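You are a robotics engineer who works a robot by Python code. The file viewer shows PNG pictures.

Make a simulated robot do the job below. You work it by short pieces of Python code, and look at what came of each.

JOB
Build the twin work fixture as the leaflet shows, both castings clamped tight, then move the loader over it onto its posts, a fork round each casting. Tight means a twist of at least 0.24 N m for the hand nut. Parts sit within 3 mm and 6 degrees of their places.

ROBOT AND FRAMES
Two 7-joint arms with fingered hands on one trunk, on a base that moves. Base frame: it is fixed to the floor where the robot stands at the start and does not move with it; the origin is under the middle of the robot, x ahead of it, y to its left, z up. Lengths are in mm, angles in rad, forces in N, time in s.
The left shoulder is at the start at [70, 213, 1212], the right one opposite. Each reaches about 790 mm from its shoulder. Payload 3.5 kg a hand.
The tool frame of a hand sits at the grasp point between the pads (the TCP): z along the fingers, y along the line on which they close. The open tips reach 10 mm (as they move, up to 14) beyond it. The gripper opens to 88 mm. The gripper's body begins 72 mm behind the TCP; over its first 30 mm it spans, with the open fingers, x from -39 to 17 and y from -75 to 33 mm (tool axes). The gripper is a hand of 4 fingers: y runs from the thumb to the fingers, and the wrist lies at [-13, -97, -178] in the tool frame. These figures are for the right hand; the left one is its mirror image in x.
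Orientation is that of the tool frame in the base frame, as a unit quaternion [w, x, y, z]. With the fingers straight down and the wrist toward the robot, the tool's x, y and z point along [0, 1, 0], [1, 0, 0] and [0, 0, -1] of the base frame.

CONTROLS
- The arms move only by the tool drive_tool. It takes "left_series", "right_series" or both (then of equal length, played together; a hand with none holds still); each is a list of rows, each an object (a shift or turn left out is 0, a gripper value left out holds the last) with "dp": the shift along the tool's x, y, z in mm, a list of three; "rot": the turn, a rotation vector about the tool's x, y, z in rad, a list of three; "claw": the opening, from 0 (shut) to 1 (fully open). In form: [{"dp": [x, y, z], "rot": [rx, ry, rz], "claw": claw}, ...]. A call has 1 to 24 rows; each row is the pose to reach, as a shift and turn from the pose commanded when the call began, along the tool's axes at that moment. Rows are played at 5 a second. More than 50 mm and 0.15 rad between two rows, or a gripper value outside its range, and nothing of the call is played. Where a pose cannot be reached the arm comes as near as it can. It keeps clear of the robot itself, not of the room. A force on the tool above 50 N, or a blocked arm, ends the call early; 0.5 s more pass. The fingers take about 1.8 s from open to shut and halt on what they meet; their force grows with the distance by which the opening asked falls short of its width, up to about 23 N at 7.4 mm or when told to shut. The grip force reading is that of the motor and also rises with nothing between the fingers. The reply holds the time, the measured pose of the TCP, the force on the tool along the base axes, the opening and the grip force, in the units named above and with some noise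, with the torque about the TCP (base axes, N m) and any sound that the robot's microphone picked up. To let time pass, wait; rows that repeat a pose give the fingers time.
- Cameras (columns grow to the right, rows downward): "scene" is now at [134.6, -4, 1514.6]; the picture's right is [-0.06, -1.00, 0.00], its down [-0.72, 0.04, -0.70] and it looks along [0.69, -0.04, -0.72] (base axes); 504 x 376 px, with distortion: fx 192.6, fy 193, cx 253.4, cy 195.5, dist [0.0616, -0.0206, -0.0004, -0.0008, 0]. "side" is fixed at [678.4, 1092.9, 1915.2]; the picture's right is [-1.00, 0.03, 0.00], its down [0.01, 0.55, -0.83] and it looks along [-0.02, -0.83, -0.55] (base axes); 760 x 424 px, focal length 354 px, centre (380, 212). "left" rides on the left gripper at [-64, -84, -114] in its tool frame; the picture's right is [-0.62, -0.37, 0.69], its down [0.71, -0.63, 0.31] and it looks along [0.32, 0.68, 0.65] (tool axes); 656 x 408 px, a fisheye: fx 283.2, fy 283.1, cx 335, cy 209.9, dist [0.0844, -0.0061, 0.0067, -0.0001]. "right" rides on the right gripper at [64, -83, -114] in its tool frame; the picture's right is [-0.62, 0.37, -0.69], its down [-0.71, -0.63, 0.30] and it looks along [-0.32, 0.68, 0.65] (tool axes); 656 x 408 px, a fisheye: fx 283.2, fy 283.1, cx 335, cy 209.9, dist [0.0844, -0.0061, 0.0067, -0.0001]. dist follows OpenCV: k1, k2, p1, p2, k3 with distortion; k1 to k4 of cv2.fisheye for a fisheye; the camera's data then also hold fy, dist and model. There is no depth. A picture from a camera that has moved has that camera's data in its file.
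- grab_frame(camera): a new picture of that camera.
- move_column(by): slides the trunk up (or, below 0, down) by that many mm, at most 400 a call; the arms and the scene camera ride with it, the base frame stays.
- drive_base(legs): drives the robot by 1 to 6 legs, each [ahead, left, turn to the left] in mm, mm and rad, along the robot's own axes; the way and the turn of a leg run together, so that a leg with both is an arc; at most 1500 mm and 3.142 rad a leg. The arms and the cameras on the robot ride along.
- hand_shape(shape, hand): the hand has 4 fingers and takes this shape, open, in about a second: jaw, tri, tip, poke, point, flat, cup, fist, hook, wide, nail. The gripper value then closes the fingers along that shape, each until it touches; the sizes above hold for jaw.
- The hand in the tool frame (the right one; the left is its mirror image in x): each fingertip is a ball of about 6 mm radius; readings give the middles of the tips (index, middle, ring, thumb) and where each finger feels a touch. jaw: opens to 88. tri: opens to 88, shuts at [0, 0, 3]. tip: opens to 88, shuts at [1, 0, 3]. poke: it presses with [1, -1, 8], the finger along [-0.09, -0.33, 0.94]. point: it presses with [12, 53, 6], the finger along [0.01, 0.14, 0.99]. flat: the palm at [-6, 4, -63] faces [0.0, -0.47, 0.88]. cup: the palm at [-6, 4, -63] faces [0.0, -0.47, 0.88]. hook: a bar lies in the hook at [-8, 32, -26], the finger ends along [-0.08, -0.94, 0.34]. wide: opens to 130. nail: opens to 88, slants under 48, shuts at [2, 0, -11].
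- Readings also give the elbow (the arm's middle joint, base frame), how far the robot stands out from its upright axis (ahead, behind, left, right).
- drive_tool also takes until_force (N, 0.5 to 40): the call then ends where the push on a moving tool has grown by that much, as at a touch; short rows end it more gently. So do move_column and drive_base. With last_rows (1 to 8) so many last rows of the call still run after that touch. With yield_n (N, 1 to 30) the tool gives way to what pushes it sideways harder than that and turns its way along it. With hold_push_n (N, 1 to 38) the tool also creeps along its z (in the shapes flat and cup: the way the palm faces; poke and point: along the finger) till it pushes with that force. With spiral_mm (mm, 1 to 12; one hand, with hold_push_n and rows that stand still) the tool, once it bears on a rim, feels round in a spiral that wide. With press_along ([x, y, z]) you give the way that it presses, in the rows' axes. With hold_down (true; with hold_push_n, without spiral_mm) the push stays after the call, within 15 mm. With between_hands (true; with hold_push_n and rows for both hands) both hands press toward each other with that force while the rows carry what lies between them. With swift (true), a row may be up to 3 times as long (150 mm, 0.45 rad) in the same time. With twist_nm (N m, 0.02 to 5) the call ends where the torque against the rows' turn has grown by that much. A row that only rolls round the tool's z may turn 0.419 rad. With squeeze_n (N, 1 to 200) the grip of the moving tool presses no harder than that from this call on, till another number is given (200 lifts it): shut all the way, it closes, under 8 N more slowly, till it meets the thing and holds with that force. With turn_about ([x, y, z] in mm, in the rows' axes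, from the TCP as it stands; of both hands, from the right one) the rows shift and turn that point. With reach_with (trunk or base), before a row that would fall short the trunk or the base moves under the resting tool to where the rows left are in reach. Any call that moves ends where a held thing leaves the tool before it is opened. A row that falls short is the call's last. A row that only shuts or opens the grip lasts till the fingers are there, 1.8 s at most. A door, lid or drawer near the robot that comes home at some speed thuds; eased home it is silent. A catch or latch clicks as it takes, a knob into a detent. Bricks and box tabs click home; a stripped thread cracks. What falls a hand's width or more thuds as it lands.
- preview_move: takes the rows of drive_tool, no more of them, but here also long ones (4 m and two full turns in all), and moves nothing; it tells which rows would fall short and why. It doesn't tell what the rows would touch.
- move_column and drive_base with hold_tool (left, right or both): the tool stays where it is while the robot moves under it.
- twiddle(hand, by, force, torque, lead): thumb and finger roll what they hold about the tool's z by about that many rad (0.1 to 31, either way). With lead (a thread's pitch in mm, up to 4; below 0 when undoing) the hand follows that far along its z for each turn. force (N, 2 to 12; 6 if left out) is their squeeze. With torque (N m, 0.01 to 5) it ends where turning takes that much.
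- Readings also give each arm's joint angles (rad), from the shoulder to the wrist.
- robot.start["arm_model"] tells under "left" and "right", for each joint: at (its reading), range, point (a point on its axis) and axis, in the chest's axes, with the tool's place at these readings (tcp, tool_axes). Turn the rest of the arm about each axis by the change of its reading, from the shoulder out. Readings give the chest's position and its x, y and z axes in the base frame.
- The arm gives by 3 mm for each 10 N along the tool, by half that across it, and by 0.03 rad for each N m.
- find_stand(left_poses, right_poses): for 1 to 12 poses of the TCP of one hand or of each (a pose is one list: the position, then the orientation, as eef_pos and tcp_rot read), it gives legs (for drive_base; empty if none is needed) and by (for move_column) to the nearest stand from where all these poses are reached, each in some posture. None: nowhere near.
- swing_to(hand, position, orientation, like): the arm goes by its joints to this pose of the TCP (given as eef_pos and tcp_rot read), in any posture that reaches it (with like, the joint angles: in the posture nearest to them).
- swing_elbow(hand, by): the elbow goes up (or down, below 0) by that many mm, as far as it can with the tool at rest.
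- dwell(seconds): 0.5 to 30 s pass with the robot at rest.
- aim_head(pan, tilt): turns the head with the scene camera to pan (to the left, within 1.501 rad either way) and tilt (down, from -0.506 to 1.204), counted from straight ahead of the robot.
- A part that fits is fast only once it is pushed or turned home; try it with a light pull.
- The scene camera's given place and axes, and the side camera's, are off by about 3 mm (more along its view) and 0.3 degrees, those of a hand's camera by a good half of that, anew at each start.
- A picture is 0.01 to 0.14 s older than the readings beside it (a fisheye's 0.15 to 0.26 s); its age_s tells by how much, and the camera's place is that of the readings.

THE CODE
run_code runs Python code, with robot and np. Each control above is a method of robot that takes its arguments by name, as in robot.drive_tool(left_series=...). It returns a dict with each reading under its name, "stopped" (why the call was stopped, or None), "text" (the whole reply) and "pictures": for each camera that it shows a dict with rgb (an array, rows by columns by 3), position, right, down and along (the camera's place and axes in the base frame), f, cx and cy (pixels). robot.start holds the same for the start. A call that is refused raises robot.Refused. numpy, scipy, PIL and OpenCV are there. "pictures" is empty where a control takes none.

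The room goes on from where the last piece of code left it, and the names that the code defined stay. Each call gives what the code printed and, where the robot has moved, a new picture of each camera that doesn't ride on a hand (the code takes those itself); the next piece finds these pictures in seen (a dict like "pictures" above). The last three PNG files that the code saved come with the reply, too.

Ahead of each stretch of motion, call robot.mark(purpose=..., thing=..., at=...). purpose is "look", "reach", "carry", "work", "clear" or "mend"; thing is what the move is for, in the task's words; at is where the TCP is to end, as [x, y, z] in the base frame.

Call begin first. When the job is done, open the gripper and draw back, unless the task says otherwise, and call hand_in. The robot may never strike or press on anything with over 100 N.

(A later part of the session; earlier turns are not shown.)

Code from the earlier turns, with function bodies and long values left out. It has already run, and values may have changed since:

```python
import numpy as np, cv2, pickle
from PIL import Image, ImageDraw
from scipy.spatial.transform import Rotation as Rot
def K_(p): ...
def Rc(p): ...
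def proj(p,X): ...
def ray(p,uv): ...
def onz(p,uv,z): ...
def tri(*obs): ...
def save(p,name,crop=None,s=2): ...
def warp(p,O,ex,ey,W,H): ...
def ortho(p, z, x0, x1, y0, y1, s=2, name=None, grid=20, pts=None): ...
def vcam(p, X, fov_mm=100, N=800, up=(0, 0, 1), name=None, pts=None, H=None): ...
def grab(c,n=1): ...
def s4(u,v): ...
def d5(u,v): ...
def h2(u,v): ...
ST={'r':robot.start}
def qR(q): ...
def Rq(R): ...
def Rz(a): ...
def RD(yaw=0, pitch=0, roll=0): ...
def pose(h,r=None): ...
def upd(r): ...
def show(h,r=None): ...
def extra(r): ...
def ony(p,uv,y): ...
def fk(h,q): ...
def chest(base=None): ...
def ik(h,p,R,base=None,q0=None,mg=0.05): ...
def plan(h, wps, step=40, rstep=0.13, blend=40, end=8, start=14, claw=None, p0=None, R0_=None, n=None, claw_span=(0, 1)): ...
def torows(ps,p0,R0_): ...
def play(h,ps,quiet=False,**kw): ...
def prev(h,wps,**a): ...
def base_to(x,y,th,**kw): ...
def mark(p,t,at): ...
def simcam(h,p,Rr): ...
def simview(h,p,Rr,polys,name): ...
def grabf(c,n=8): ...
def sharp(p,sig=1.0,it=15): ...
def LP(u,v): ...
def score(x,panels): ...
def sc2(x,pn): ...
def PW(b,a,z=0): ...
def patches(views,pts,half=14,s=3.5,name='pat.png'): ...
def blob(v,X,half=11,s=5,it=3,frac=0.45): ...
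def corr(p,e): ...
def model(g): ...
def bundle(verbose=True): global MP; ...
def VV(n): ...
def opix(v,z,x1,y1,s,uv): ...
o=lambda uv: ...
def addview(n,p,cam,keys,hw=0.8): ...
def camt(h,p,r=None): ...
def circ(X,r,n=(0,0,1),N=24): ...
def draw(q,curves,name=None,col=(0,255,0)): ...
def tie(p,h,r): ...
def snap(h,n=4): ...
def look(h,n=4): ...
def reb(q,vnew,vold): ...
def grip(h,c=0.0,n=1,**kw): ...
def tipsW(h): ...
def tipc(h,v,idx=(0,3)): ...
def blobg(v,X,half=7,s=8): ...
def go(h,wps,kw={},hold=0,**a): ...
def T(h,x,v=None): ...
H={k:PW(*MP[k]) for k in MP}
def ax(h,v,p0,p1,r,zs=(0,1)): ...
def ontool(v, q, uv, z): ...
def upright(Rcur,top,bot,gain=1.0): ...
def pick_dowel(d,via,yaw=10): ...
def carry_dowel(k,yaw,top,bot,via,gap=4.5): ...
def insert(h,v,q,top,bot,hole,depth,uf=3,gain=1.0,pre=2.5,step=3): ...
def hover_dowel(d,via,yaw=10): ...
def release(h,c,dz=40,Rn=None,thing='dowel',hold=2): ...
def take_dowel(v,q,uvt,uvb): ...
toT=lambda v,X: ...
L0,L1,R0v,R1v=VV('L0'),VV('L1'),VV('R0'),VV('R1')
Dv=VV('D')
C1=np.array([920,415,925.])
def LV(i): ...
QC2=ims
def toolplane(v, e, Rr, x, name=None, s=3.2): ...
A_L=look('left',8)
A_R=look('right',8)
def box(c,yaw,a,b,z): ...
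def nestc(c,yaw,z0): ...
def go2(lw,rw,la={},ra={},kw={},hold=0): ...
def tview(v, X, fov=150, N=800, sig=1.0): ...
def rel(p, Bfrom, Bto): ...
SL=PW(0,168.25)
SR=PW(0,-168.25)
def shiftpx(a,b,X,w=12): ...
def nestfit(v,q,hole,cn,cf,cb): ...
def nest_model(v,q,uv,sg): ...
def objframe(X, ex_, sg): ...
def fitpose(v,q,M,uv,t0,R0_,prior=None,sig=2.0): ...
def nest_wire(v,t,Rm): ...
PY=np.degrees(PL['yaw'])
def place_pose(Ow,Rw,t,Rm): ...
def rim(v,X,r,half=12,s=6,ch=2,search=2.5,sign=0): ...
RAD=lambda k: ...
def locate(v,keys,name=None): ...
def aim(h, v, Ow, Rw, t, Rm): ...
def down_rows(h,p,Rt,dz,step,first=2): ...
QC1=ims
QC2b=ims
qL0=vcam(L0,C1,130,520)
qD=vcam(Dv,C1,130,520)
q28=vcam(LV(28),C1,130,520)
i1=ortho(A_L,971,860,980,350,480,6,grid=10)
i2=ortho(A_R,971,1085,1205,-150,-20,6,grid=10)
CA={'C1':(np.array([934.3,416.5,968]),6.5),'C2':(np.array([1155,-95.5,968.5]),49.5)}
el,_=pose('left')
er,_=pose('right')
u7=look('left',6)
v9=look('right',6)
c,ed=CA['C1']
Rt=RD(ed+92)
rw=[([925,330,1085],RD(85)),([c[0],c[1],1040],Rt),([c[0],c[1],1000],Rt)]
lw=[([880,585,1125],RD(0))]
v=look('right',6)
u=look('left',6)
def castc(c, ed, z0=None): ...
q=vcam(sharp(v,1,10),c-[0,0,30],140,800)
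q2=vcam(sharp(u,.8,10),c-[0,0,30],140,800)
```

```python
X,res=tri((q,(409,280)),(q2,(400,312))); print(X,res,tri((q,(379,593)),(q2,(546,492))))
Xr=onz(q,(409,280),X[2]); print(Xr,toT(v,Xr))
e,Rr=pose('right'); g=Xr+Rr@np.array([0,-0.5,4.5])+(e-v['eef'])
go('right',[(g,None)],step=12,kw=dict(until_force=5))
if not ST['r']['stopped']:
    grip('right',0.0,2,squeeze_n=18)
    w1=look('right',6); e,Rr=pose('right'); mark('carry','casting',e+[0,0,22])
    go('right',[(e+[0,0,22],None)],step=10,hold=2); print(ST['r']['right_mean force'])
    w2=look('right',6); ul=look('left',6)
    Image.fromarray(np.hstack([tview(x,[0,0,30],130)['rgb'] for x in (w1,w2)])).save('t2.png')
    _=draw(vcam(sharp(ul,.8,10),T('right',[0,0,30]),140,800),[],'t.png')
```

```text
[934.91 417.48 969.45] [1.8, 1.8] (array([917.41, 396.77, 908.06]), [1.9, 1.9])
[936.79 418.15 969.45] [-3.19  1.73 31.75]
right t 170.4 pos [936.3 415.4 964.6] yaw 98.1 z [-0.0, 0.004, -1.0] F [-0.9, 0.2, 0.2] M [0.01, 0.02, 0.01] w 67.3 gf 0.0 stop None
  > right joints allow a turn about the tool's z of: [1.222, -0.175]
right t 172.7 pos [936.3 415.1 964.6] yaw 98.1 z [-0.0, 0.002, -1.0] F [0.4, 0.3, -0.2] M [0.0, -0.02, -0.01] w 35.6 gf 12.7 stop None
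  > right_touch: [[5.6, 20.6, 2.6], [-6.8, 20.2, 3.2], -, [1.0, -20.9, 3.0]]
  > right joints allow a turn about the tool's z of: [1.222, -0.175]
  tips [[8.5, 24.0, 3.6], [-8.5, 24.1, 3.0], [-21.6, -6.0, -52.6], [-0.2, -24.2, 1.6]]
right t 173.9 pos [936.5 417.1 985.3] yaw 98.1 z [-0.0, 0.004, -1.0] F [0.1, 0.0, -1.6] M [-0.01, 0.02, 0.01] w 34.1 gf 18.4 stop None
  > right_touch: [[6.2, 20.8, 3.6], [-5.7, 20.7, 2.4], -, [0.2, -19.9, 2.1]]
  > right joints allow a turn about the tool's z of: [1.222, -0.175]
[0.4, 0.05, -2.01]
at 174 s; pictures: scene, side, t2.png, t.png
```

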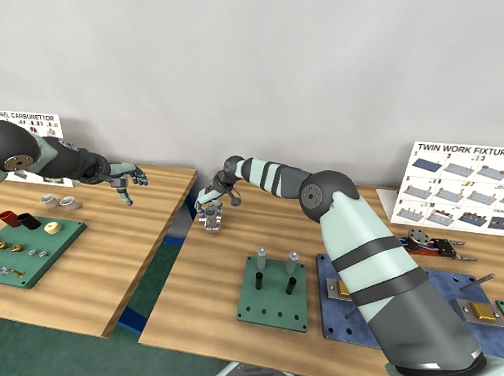

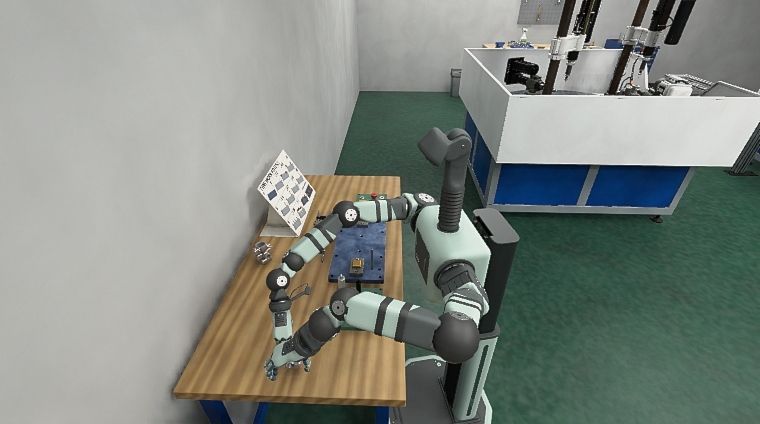

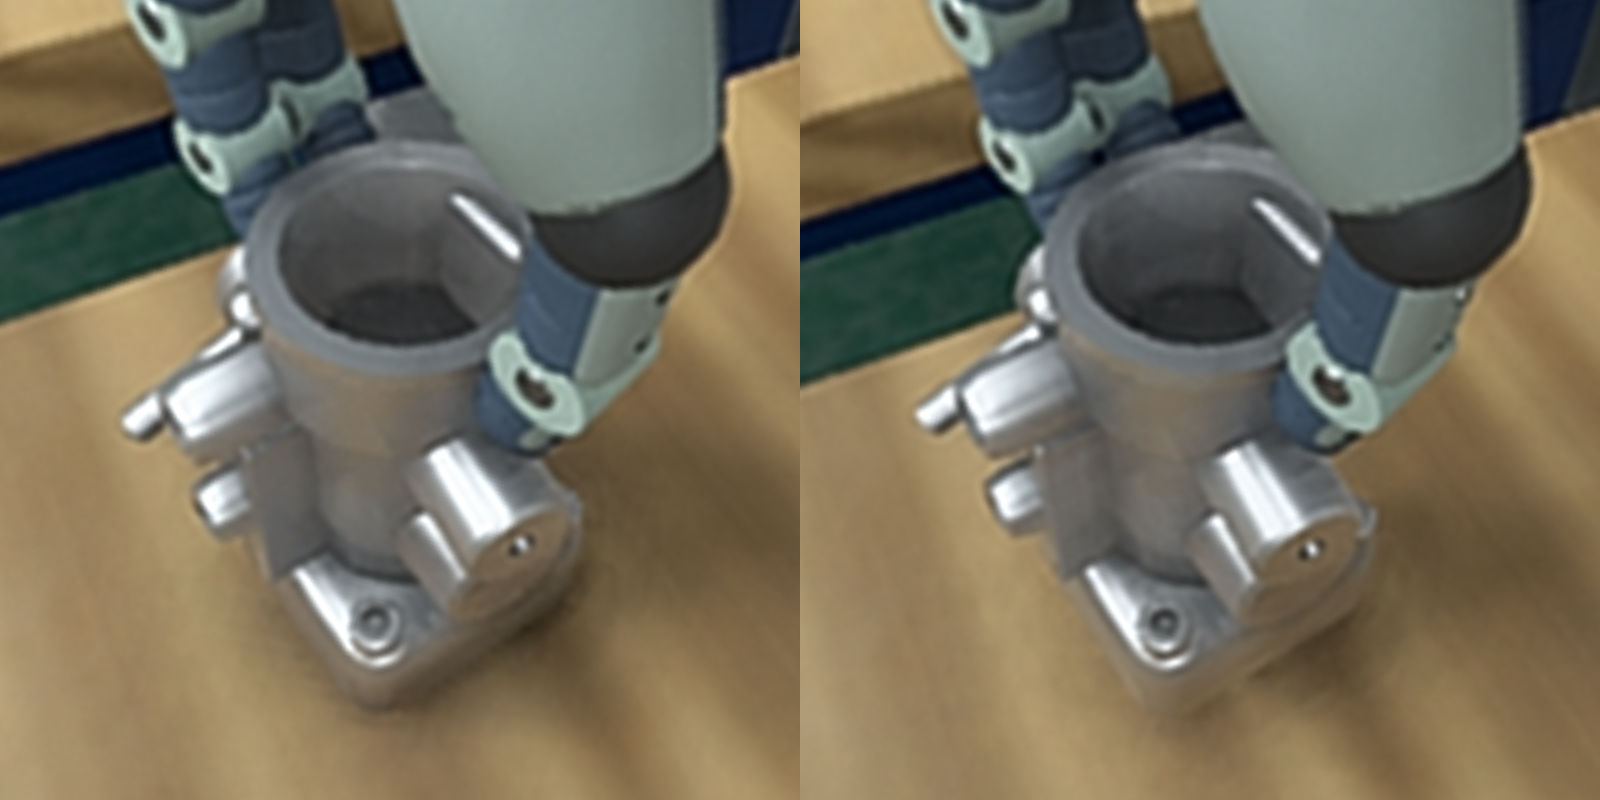

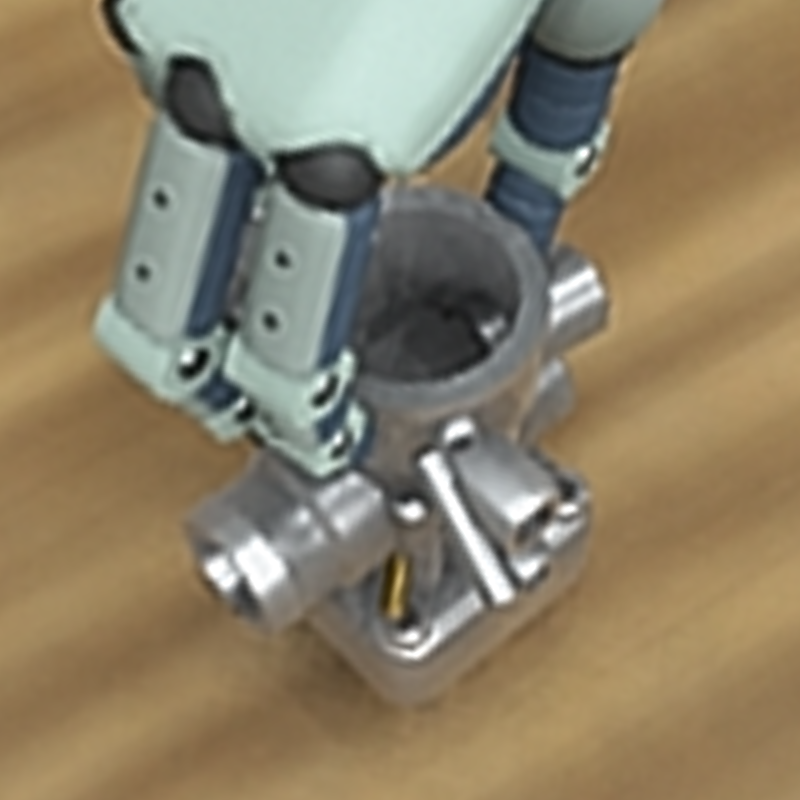

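```python
Bnow=ST['r']['robot x, y, heading']; BH=(235,-175,-0.06)
pr=rel([SR[0]-10,SR[1],1118],BH,Bnow); e,Rr=pose('right'); print(pr)
mark('carry','casting',pr)
go('right',[(e+[0,-10,80],None),([915,290,1118],RD(62)),(pr,RD(10.5))],step=38)
c,ed=CA['C2']; mark('reach','casting',[c[0],c[1],964])
upd(robot.hand_shape(shape='tri',hand='left'))
base_to(452,-165,-0.06); show('left'); show('right')
Rt=RD(ed-75)
lw=[([1120,-60,1080],RD(-22)),([c[0],c[1],1040],Rt),([c[0],c[1],1000],Rt)]
t=prev('left',lw+[([c[0],c[1],964],Rt)])
go('left',lw,step=36,claw=0.78,hold=2)
u=look('left',6); w3=look('right',6)
c=np.array([1155,-95.5,969.5])
q=vcam(sharp(u,.8,10),c-[0,0,30],140,800); q2=vcam(sharp(w3,1,10),c-[0,0,30],140,800)
Image.fromarray(np.hstack([draw(q,castc(c,ed)),draw(q2,castc(c,ed))])).save('t.png')
Image.fromarray(np.hstack([tview(x,[0,0,30],130)['rgb'] for x in (w2,w3)])).save('t2.png')
```

```text
[ 898.3   144.64 1118.  ]
right t 178.3 pos [ 898.9  144.3 1119.5] yaw 11.0 z [-0.002, -0.006, -1.0] F [-0.5, 0.5, -1.2] M [0.0, -0.02, -0.01] w 34.0 gf 17.1 stop None
  > right_touch: [[5.8, 21.0, 2.8], [-5.5, 19.9, 3.6], -, [1.0, -20.0, 1.5]]
  > right joints allow a turn about the tool's z of: [1.396, -4.014]
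base [456.1, -167.2, -0.06] None
  > right_touch: [[6.3, 21.7, 3.1], [-5.5, 19.7, 2.4], -, [0.5, -20.1, 1.9]]
left t 182.1 pos [1008.3  100.1 1127.2] yaw -11.8 z [0.001, -0.002, -1.0] F [-0.6, -0.3, -0.3] M [0.02, 0.0, -0.02] w 86.5 gf 0.1 stop None
right t 182.1 pos [ 935.7 -335.2 1120.2] yaw -1.0 z [-0.007, -0.004, -1.0] F [-0.3, 0.6, -1.9] M [0.0, -0.01, 0.0] w 34.0 gf 17.7 stop None
12 every row is in reach
left fingertips at the last pose, as now bent (base frame): [[1197.0, -123.0, 961.0], [1203.0, -111.0, 960.0], [1159.0, -74.0, 1009.0], [1110.0, -74.0, 962.0]]
left t 185.9 pos [1155.6  -94.8  999.1] yaw -25.3 z [0.001, -0.002, -1.0] F [0.3, 0.1, 0.6] M [-0.01, 0.0, 0.0] w 68.9 gf 0.0 stop None
  > right_touch: [[6.3, 21.6, 2.8], [-7.8, 20.0, 3.7], -, [-0.9, -20.1, 1.4]]
  > left joints allow a turn about the tool's z of: [0.698, -0.873]
at 186 s; pictures: scene, side, t.png, t2.png
```

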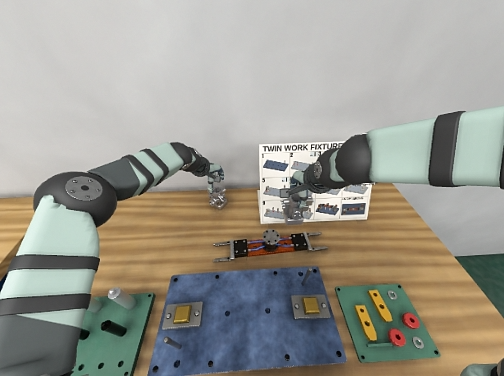

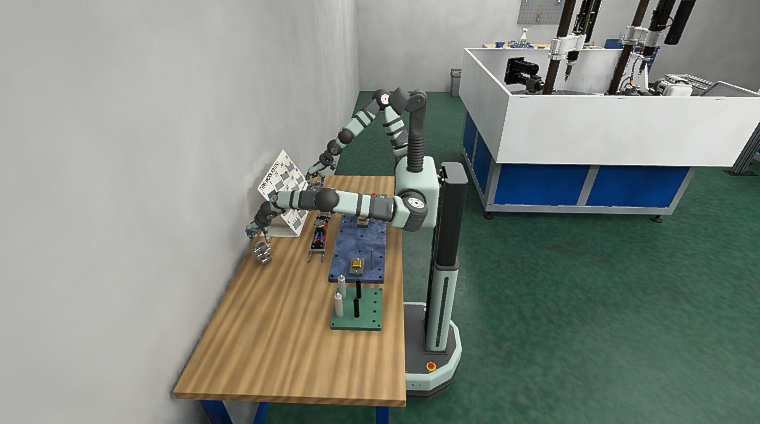

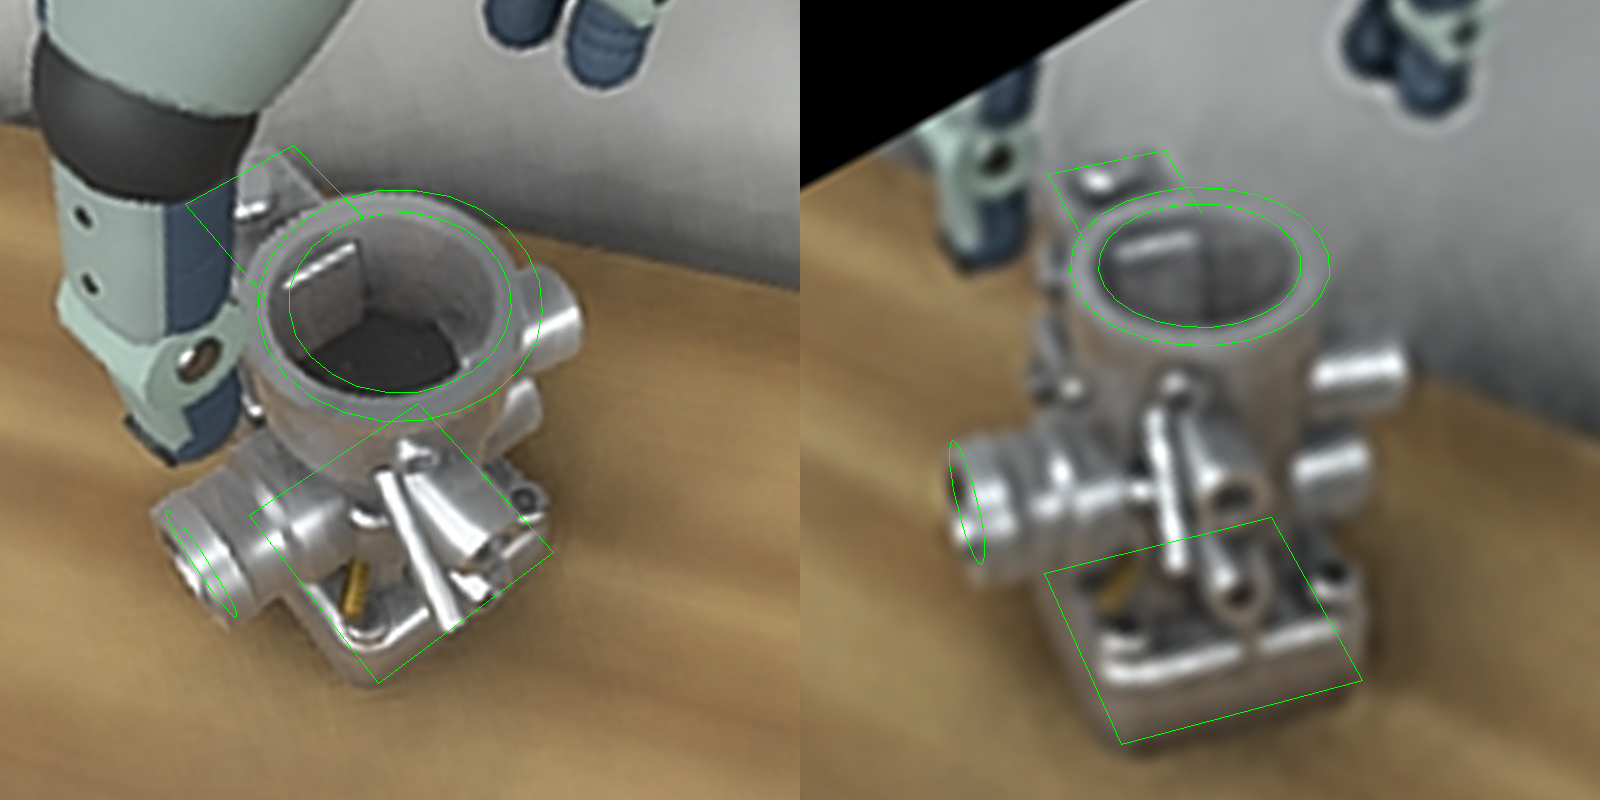

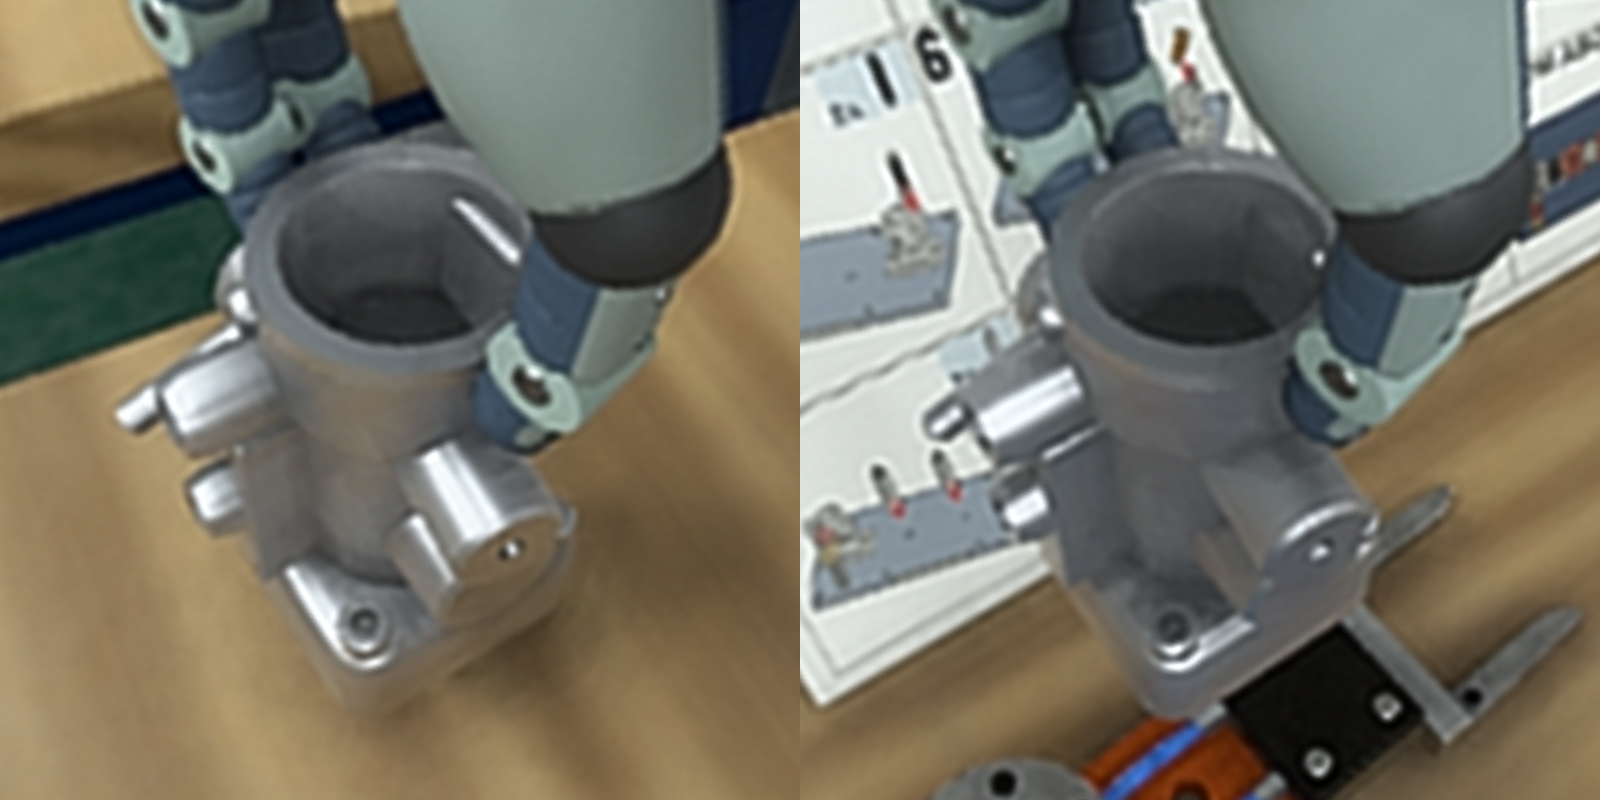

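```python
Xl=onz(q,(382,308),969.5); print(Xl,toT(u,Xl))
e,Rr=pose('left'); g=Xl+Rr@np.array([0,-0.5,4.5])+(e-u['eef'])
go('left',[(g,None)],step=12,kw=dict(until_force=5))
if not ST['r']['stopped']:
    grip('left',0.0,2,squeeze_n=18)
    x1=look('left',6); xr1=look('right',6); e,Rr=pose('left'); mark('carry','casting',e+[0,0,22])
    go('left',[(e+[0,0,22],None)],step=10,hold=2); print(ST['r']['left_mean force'])
    x2=look('left',6); xr2=look('right',6)
    Image.fromarray(np.hstack([tview(x,[0,0,30],130,sig=.8)['rgb'] for x in (x1,x2)])).save('t2.png')
    Image.fromarray(np.hstack([vcam(sharp(b_,1,10),T('',[0,0,30],a_),140,800)['rgb'] for a_,b_ in ((x1,xr1),(x2,xr2))])).save('t.png')
```

```text
[1152.65  -93.21  969.5 ] [ 0.18 -3.42 29.59]
left t 187.7 pos [1151.   -93.1  963.1] yaw -25.3 z [0.001, -0.002, -1.0] F [-0.2, 0.7, 0.5] M [-0.01, 0.02, 0.02] w 68.9 gf 0.1 stop None
  > right_touch: [[5.7, 20.7, 3.0], [-6.1, 20.7, 3.1], -, [1.6, -20.5, 1.6]]
  > left joints allow a turn about the tool's z of: [0.698, -0.873]
left t 190.0 pos [1151.1  -93.2  962.9] yaw -25.3 z [0.001, -0.002, -1.0] F [0.5, -0.8, 0.4] M [0.01, -0.02, 0.02] w 35.3 gf 11.9 stop None
  > left_touch: [[-5.3, 21.7, 3.1], [7.0, 23.0, 2.9], -, [0.2, -17.0, 2.2]]
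  > right_touch: [[6.1, 21.0, 3.1], [-5.9, 19.2, 2.6], -, [0.9, -19.7, 1.5]]
  > left joints allow a turn about the tool's z of: [0.698, -0.873]
  tips [[-7.6, 24.7, 3.4], [7.1, 26.8, 3.9], [20.6, -5.8, -49.0], [-0.4, -20.9, 2.0]]
left t 191.5 pos [1151.1  -94.1  987.4] yaw -25.3 z [0.001, -0.002, -1.0] F [0.3, 0.9, -1.3] M [-0.02, -0.03, 0.0] w 32.7 gf 18.2 stop None
  > left_touch: [[-6.3, 20.5, 2.5], [6.7, 22.7, 2.4], -, [-0.5, -16.6, 2.4]]
  > right_touch: [[6.0, 21.3, 2.7], [-6.1, 20.2, 3.5], -, [1.1, -19.5, 1.8]]
  > left joints allow a turn about the tool's z of: [0.698, -0.873]
[0.24, -0.08, -2.14]
at 191 s; pictures: scene, side, t2.png, t.png
```

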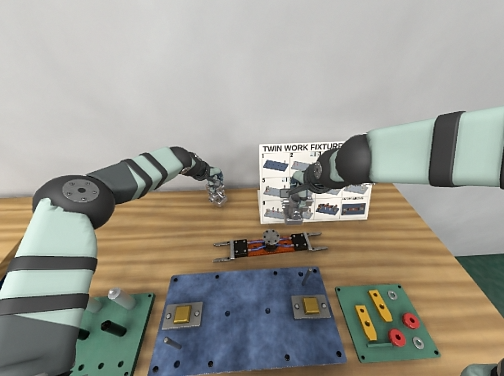

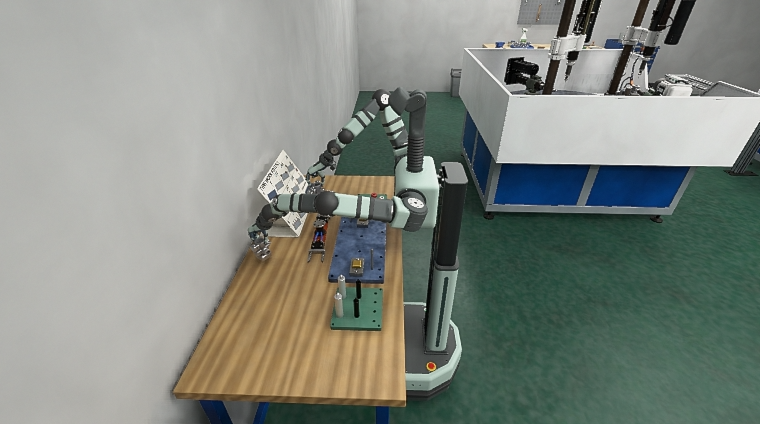

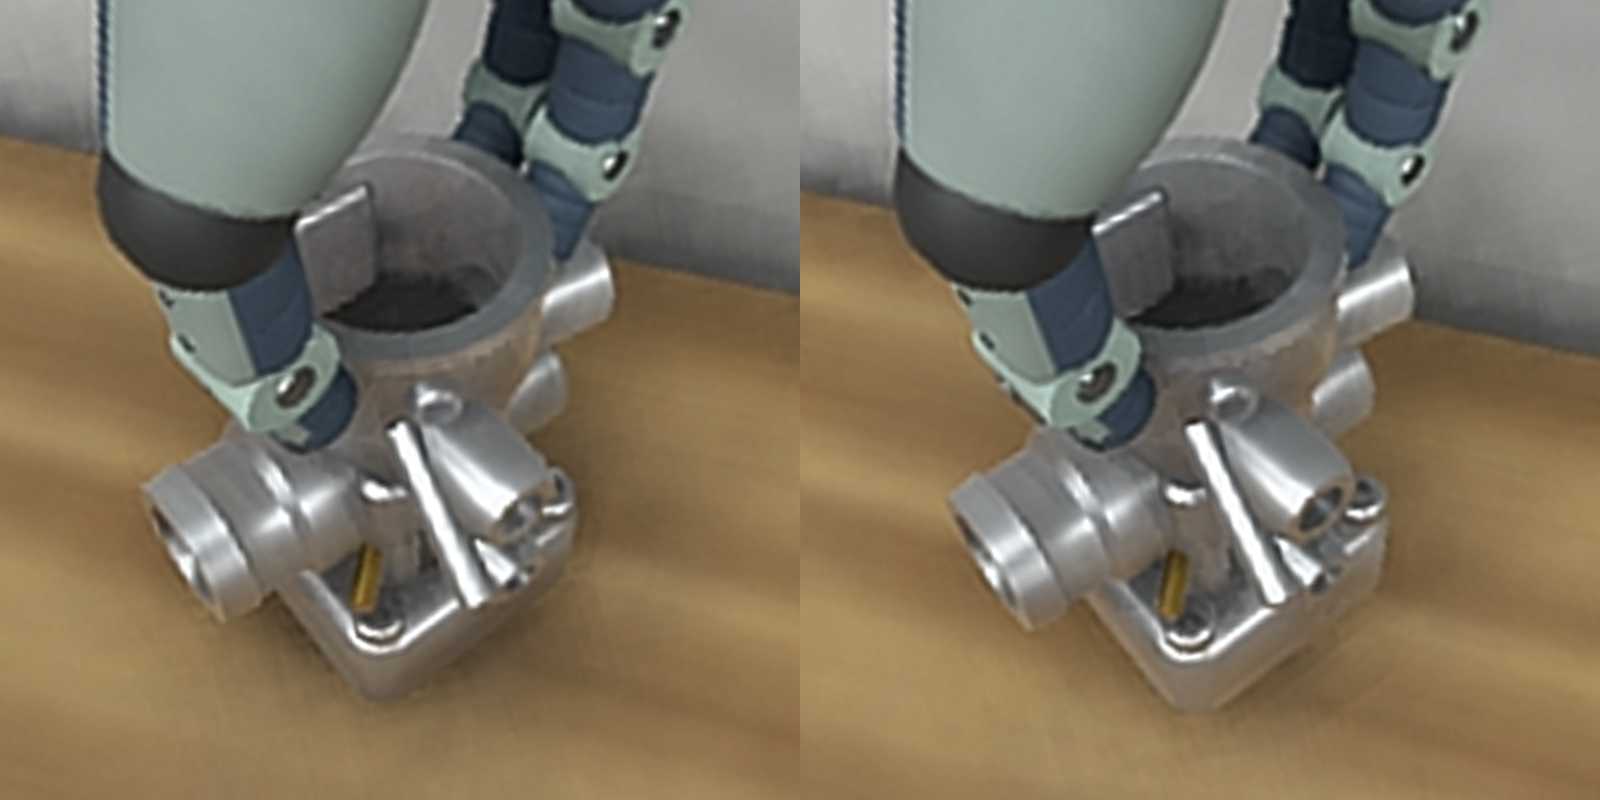

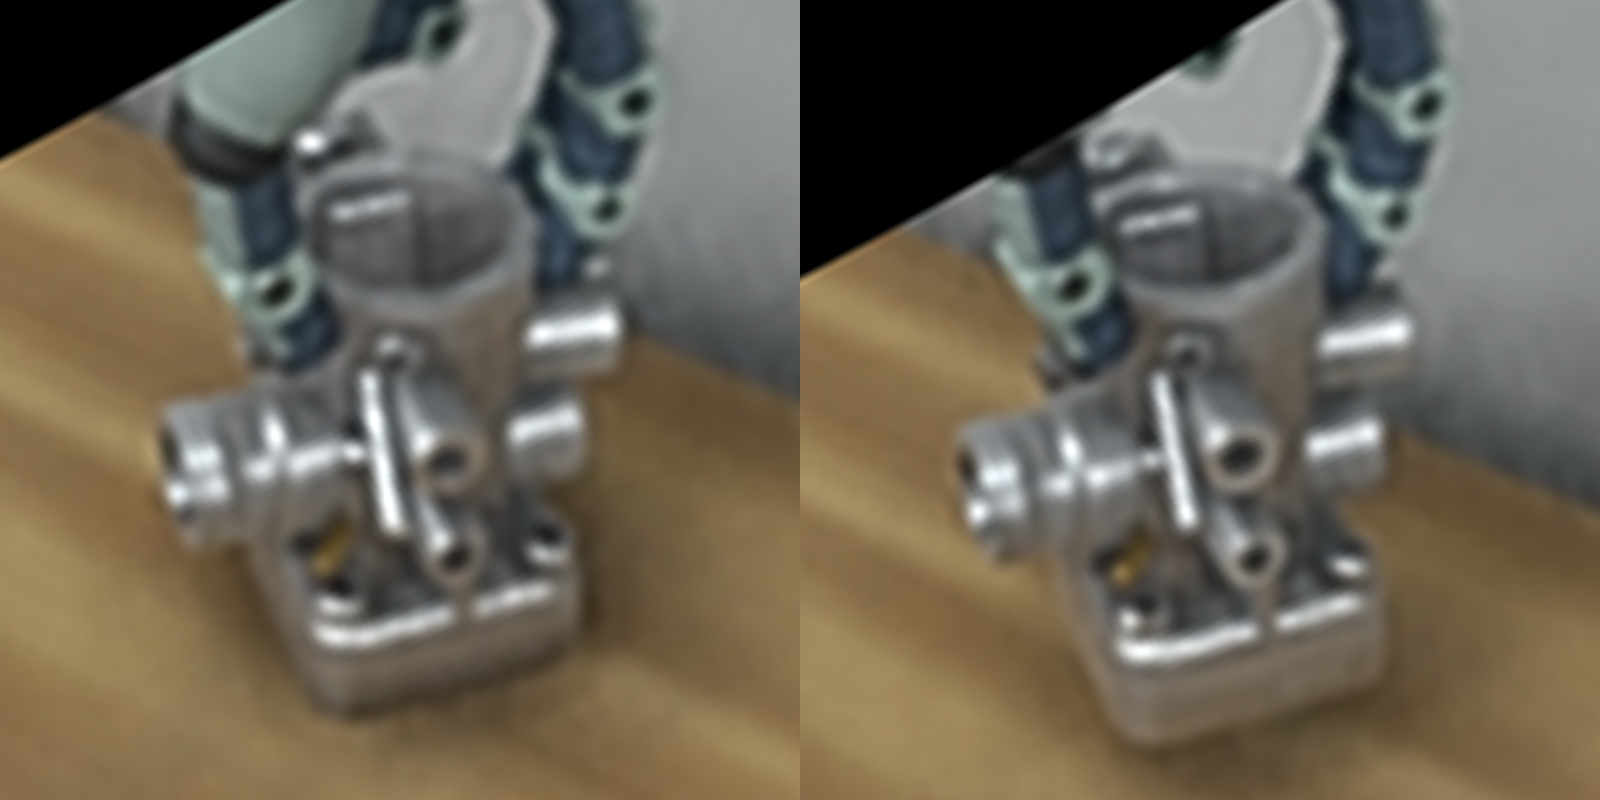

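```python
Bnow=ST['r']['robot x, y, heading']
pl=rel([SL[0]+15,SL[1],1100],BH,Bnow); e,Rr=pose('left'); print(pl)
mark('carry','casting',pl)
go('left',[(e+[-10,3,60],None),(pl,RD(11.6))],step=36)
mark('carry','castings',[SL[0]+15,SL[1],1100])
base_to(*BH); show('left'); show('right')
x3=look('left',6); w4=look('right',6)
QL=tview(x3,[0,0,30],130,sig=.8); QR=tview(w4,[0,0,30],130)
Image.fromarray(np.hstack([QL['rgb'],QR['rgb']])).save('t2.png')
QL1=tview(x1,[0,0,30],130,sig=.8); QR1=tview(w1,[0,0,30],130)
# poses at the grip, still on the bench
cL=onz(QL1,(396,246),969.5); cR=onz(QR1,(400,254),969.5); print(toT(x1,cL),toT(w1,cR))
Image.fromarray(np.hstack([draw(QL1,castc(cL,49.5)),draw(QR1,castc(cR,6.5))])).save('t.png')
```

```text
[ 981.67    0.5  1100.  ]
left t 194.5 pos [ 981.9    1.  1099.5] yaw 11.4 z [-0.002, 0.004, -1.0] F [0.3, 1.1, -2.0] M [0.01, 0.03, 0.01] w 32.6 gf 18.1 stop None
  > left_touch: [[-5.7, 20.8, 2.4], [6.4, 22.8, 3.0], -, [0.4, -17.1, 2.8]]
  > right_touch: [[5.8, 20.7, 2.9], [-5.8, 20.9, 2.7], -, [0.7, -19.5, 1.9]]
  > left joints allow a turn about the tool's z of: [4.363, -1.571]
base [234.6, -173.2, -0.06] None
  > left_touch: [[-5.8, 20.8, 3.1], [7.2, 23.0, 4.3], -, [0.0, -16.0, 1.7]]
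  > right_touch: [[5.6, 21.4, 2.4], [-6.1, 19.7, 2.3], -, [2.2, -19.8, 2.5]]
left t 196.8 pos [ 763.4   -7.6 1100.4] yaw 11.3 z [0.001, 0.002, -1.0] F [-0.1, 0.1, -0.9] M [-0.01, 0.0, 0.01] w 32.3 gf 18.2 stop None
right t 196.8 pos [ 714.5 -343.7 1119.9] yaw -1.0 z [-0.006, -0.003, -1.0] F [0.0, -0.9, -1.8] M [0.01, 0.0, -0.01] w 33.5 gf 18.2 stop None
[-0.25 -1.2  -6.6 ] [ 0.38 -0.5  -4.9 ]
at 197 s; pictures: scene, side, t2.png, t.png
```

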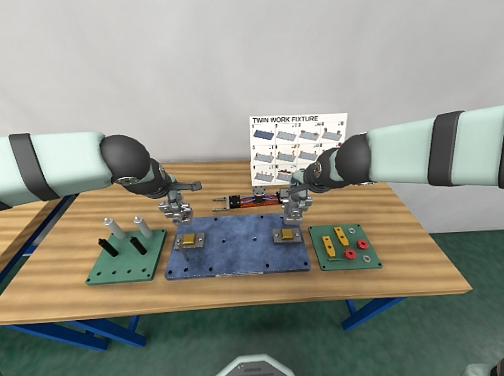

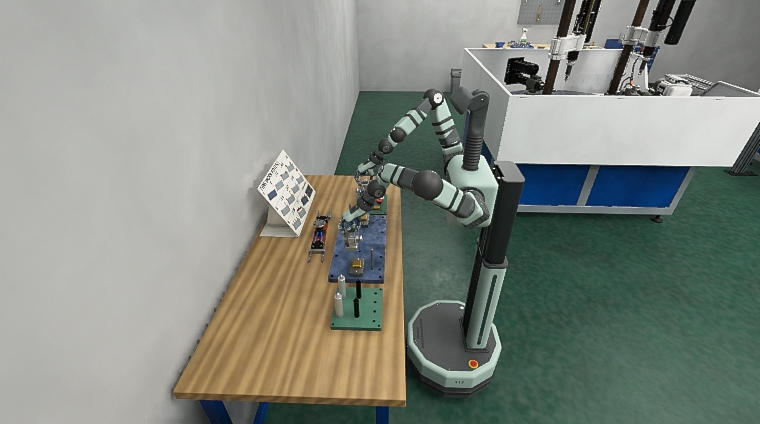

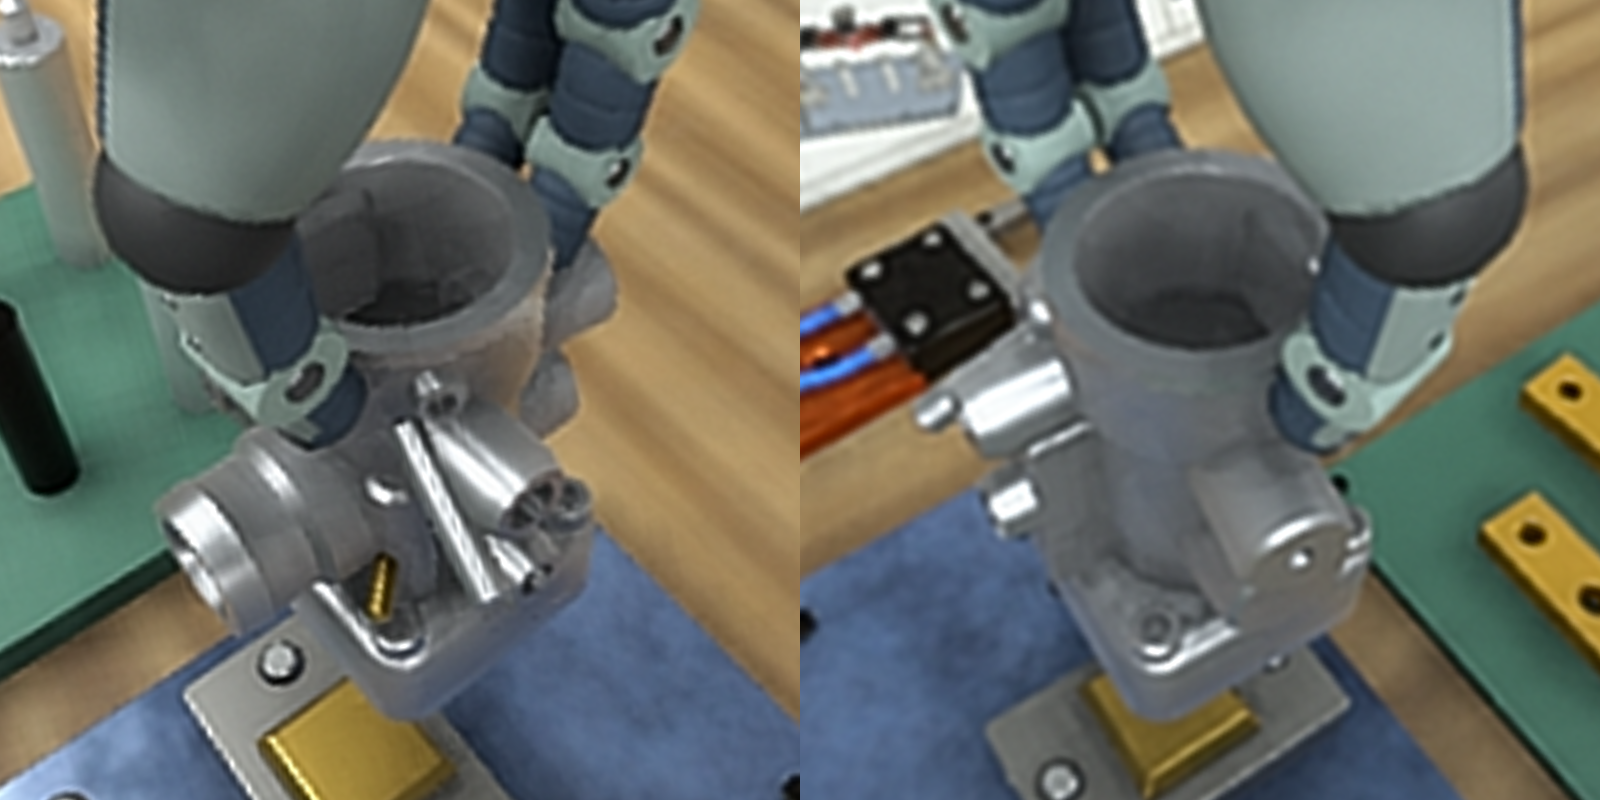

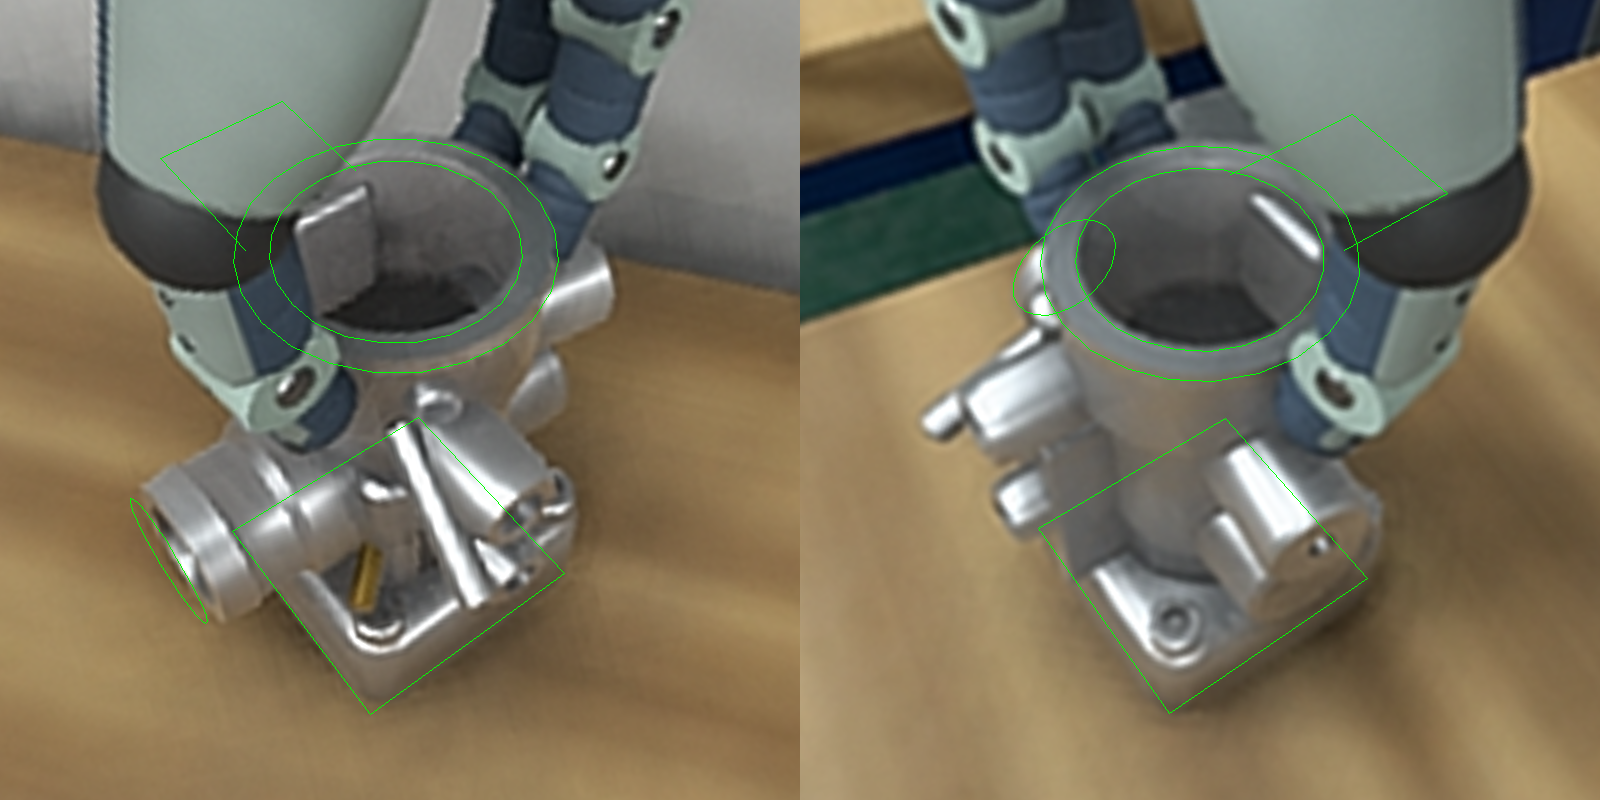

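```python
HC=86.5
def cast_ref(v,q,rimuv,ytool,ed,uv,dz):
    o=v['Rt'].T@(q['position']-v['eef']); d=v['Rt'].T@ray(q,rimuv)[0]; ct=o+d*(ytool-o[1])/d[1]; c=T('',ct,v)
    X=np.array([onz(q,a,c[2]+z) for a,z in zip(uv,dz)]); Ro=Rz(np.radians(ed)); O=c-[0,0,HC]
    M=(X-O)@Ro; print('rim',ct); print(M); return M,toT(v,O),v['Rt'].T@Ro,ct
uvL=[(393,244),(362,610),(378,622),(380,701),(472,604),(397,427),(142,487),(222,622),(556,492)]
MLc,t0L,R0L,ctL=cast_ref(x1,QL1,uvL[0],2.3,49.5,uvL,[0,-52,-63,-86,-27,-13,-38,-45,-63])
uvR=[(400,255),(376,622),(378,710),(519,545),(130,425),(205,505),(241,308)]
MRc,t0R,R0R,ctR=cast_ref(w1,QR1,uvR[0],0.7,6.5,uvR,[0,-63,-86,-26,-27,-47,-7])
def cprior(y,M): return lambda t,Rm:[((t+Rm@np.array([0,0,HC-6]))[1]-y)/0.6]
tL,RL=fitpose(x3,QL,MLc,[(391,243),(377,617),(399,632),(407,722),(487,598),(403,424),(157,507),(236,636),(570,494)],t0L,R0L,cprior(2.6,MLc))
tR,RR=fitpose(w4,QR,MRc,[(398,260),(358,627),(365,723),(502,556),(124,414),(198,505),(239,313)],t0R,R0R,cprior(0.7,MRc))
for a_,b_ in((RL,R0L),(RR,R0R)): print('turned',np.degrees(Rot.from_matrix(a_@b_.T).as_rotvec()))
print(t0L,t0R)
def cast_wire(v,t,Rm):
    W=lambda P: (np.asarray(P,float)@Rm.T+t)@v['Rt'].T+v['eef']
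    b=lambda a,z:[[a,a,z],[a,-a,z],[-a,-a,z],[-a,a,z],[a,a,z]]
    return [W(b(23.5,0)),W(b(23.5,19)),W(circ([0,0,HC],21.8)),W(circ([0,0,HC],17))]
Image.fromarray(np.hstack([draw(QL,cast_wire(x3,tL,RL)),draw(QR,cast_wire(w4,tR,RR))])).save('t2.png')
```

```text
rim [ 3.03  2.3  -2.11]
[[  0.     0.    86.5 ]
 [-21.93  22.85  34.5 ]
 [-20.99  19.14  23.5 ]
 [-25.24  22.2    0.5 ]
 [-40.33  16.66  59.5 ]
 [-18.18  12.95  73.5 ]
 [ 10.88  42.05  48.5 ]
 [-13.42  43.07  41.5 ]
 [-19.84 -22.84  23.5 ]]
rim [-0.53  0.7  -3.11]
[[  0.     0.    86.5 ]
 [-18.49 -18.85  23.5 ]
 [-22.47 -24.51   0.5 ]
 [ -4.46 -35.26  60.5 ]
 [-39.54  15.83  59.5 ]
 [-33.67   8.74  39.5 ]
 [-20.52  10.12  79.5 ]]
t [-2.12  1.48 85.1 ] rot deg [-178.32  -20.89   -6.53] rms px 1.9210603706637315 sd [0.33 0.32 0.58 0.49 0.49 0.54]
t [ 1.6  -0.39 84.78] rot deg [   7.91 -178.62   -1.54] rms px 2.8216249036024545 sd [0.34 0.48 0.6  0.63 0.6  0.78]
turned [ 0.72 -4.11 -1.81]
turned [0.92 1.23 3.35]
[ 3.09  2.05 84.39] [-0.56  0.63 83.39]
at 197 s; pictures: t2.png
```

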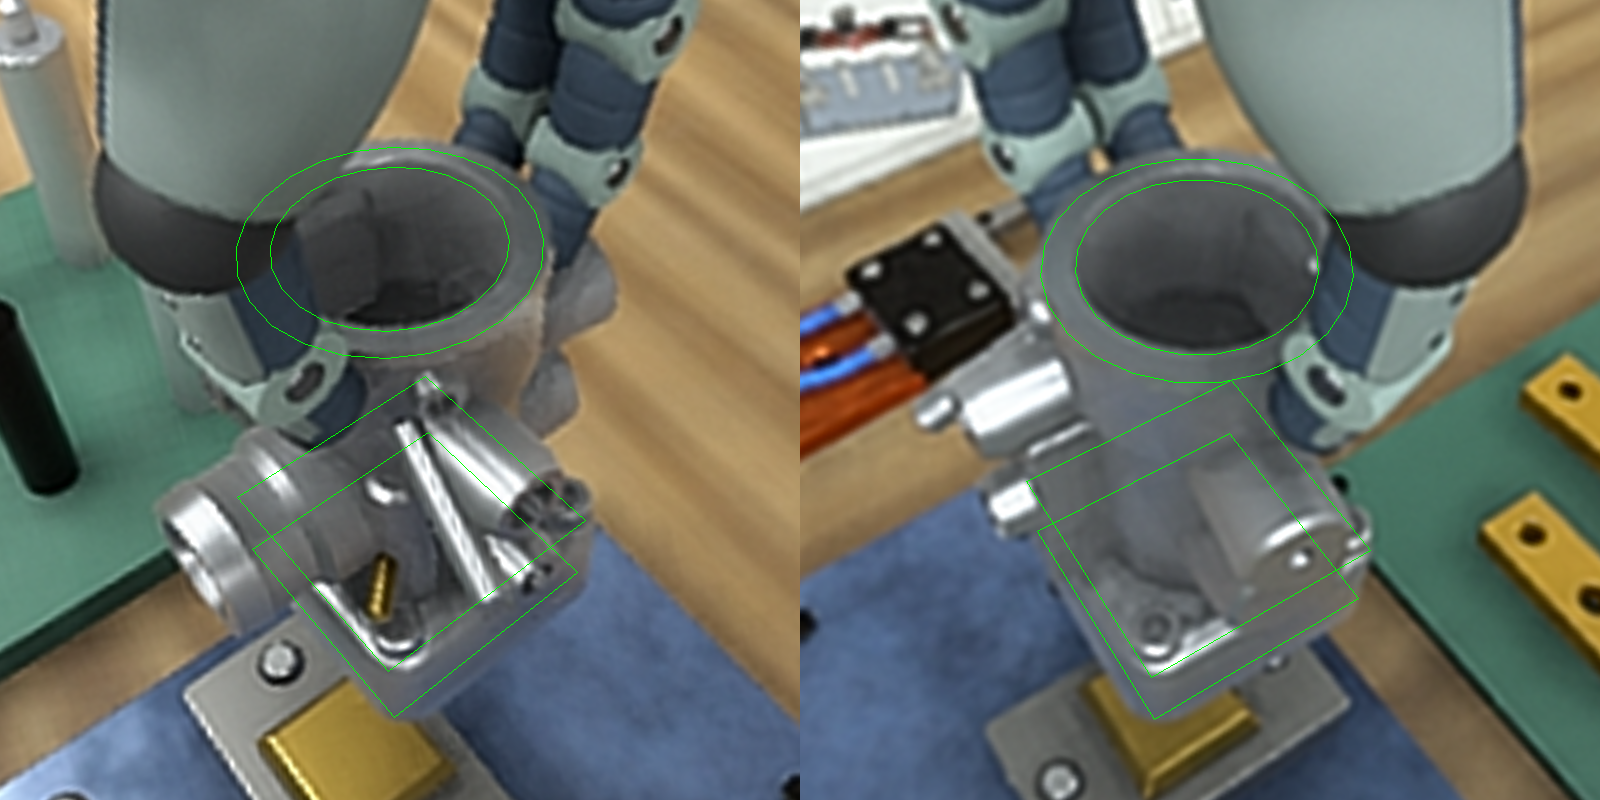

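```python
RL=RL@Rz(np.radians(1.5)); tL=tL+RL@np.array([-0.3,-0.8,0]); RR=RR@Rz(np.radians(1.0))
RwL=Rz(np.radians(PY+90)); RwR=Rz(np.radians(PY-90))
pL,RtL=place_pose(SL+[0,0,36],RwL,tL,RL); pR,RtR=place_pose(SR+[0,0,36],RwR,tR,RR); print(pL,pR)
mark('carry','castings',pL-[0,0,18])
go2([(pL+[5,0,40],RtL),(pL,RtL)],[(pR+[-5,0,45],RtR),(pR,RtR)],la=dict(step=24),ra=dict(step=24),hold=2)
x4=look('left',6); w5=look('right',6)
Image.fromarray(np.vstack([draw(x,[circ(H[k],5.5) for k in H]) for x in (x4,w5)])).resize((1312,1632)).save('t.png')
x4c=locate(x4,'B1 H2 H3'); w5c=locate(w5,'B2 H3 H2')
QL=tview(x4c,[0,0,60],130,sig=.8); QR=tview(w5c,[0,0,60],130)
Image.fromarray(np.hstack([draw(QL,cast_wire(x4c,tL,RL)+nestc(SL,PY,902.1)[1:]),draw(QR,cast_wire(w5c,tR,RR)+nestc(SR,PY,902.1)[1:])])).save('t2.png')
print(T('',tL,x4c)-SL,T('',tR,w5c)-SR)
```

```text
[ 742.6   -11.18 1023.13] [ 724.48 -342.89 1022.91]
left t 198.5 pos [ 742.4  -12.9 1021.7] yaw 8.4 z [0.008, 0.07, -0.998] F [1.1, -0.1, -0.8] M [-0.05, -0.02, -0.01] w 32.3 gf 18.5 stop None
right t 198.5 pos [ 725.4 -343.4 1021.9] yaw 0.5 z [0.014, -0.023, -1.0] F [0.1, 0.2, -1.3] M [0.01, 0.03, 0.01] w 33.5 gf 17.9 stop None
  > left_touch: [[-5.6, 20.3, 3.0], [6.7, 23.7, 2.9], -, [-0.6, -17.2, 1.9]]
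  > right_touch: [[6.0, 20.4, 3.0], [-6.7, 20.0, 2.8], -, [0.8, -19.9, 2.2]]
  > left joints allow a turn about the tool's z of: [3.84, -1.92]
  > right joints allow a turn about the tool's z of: [1.745, -3.84]
locate [ 0.07  0.52  1.1   0.67 -0.51 -1.  ] res mm [('B1', [-0.2, -0.1]), ('H2', [-0.8, 0.3]), ('H3', [5.8, 3.6])]
locate [ 0.46  0.26  0.34  0.43 -0.17 -0.88] res mm [('B2', [0.2, 0.3]), ('H3', [-0.4, -0.7]), ('H2', [-0.2, -0.1])]
[ 0.34 -1.32 35.78] [ 1.21 -0.33 35.31]
at 199 s; pictures: scene, side, t.png, t2.png
```

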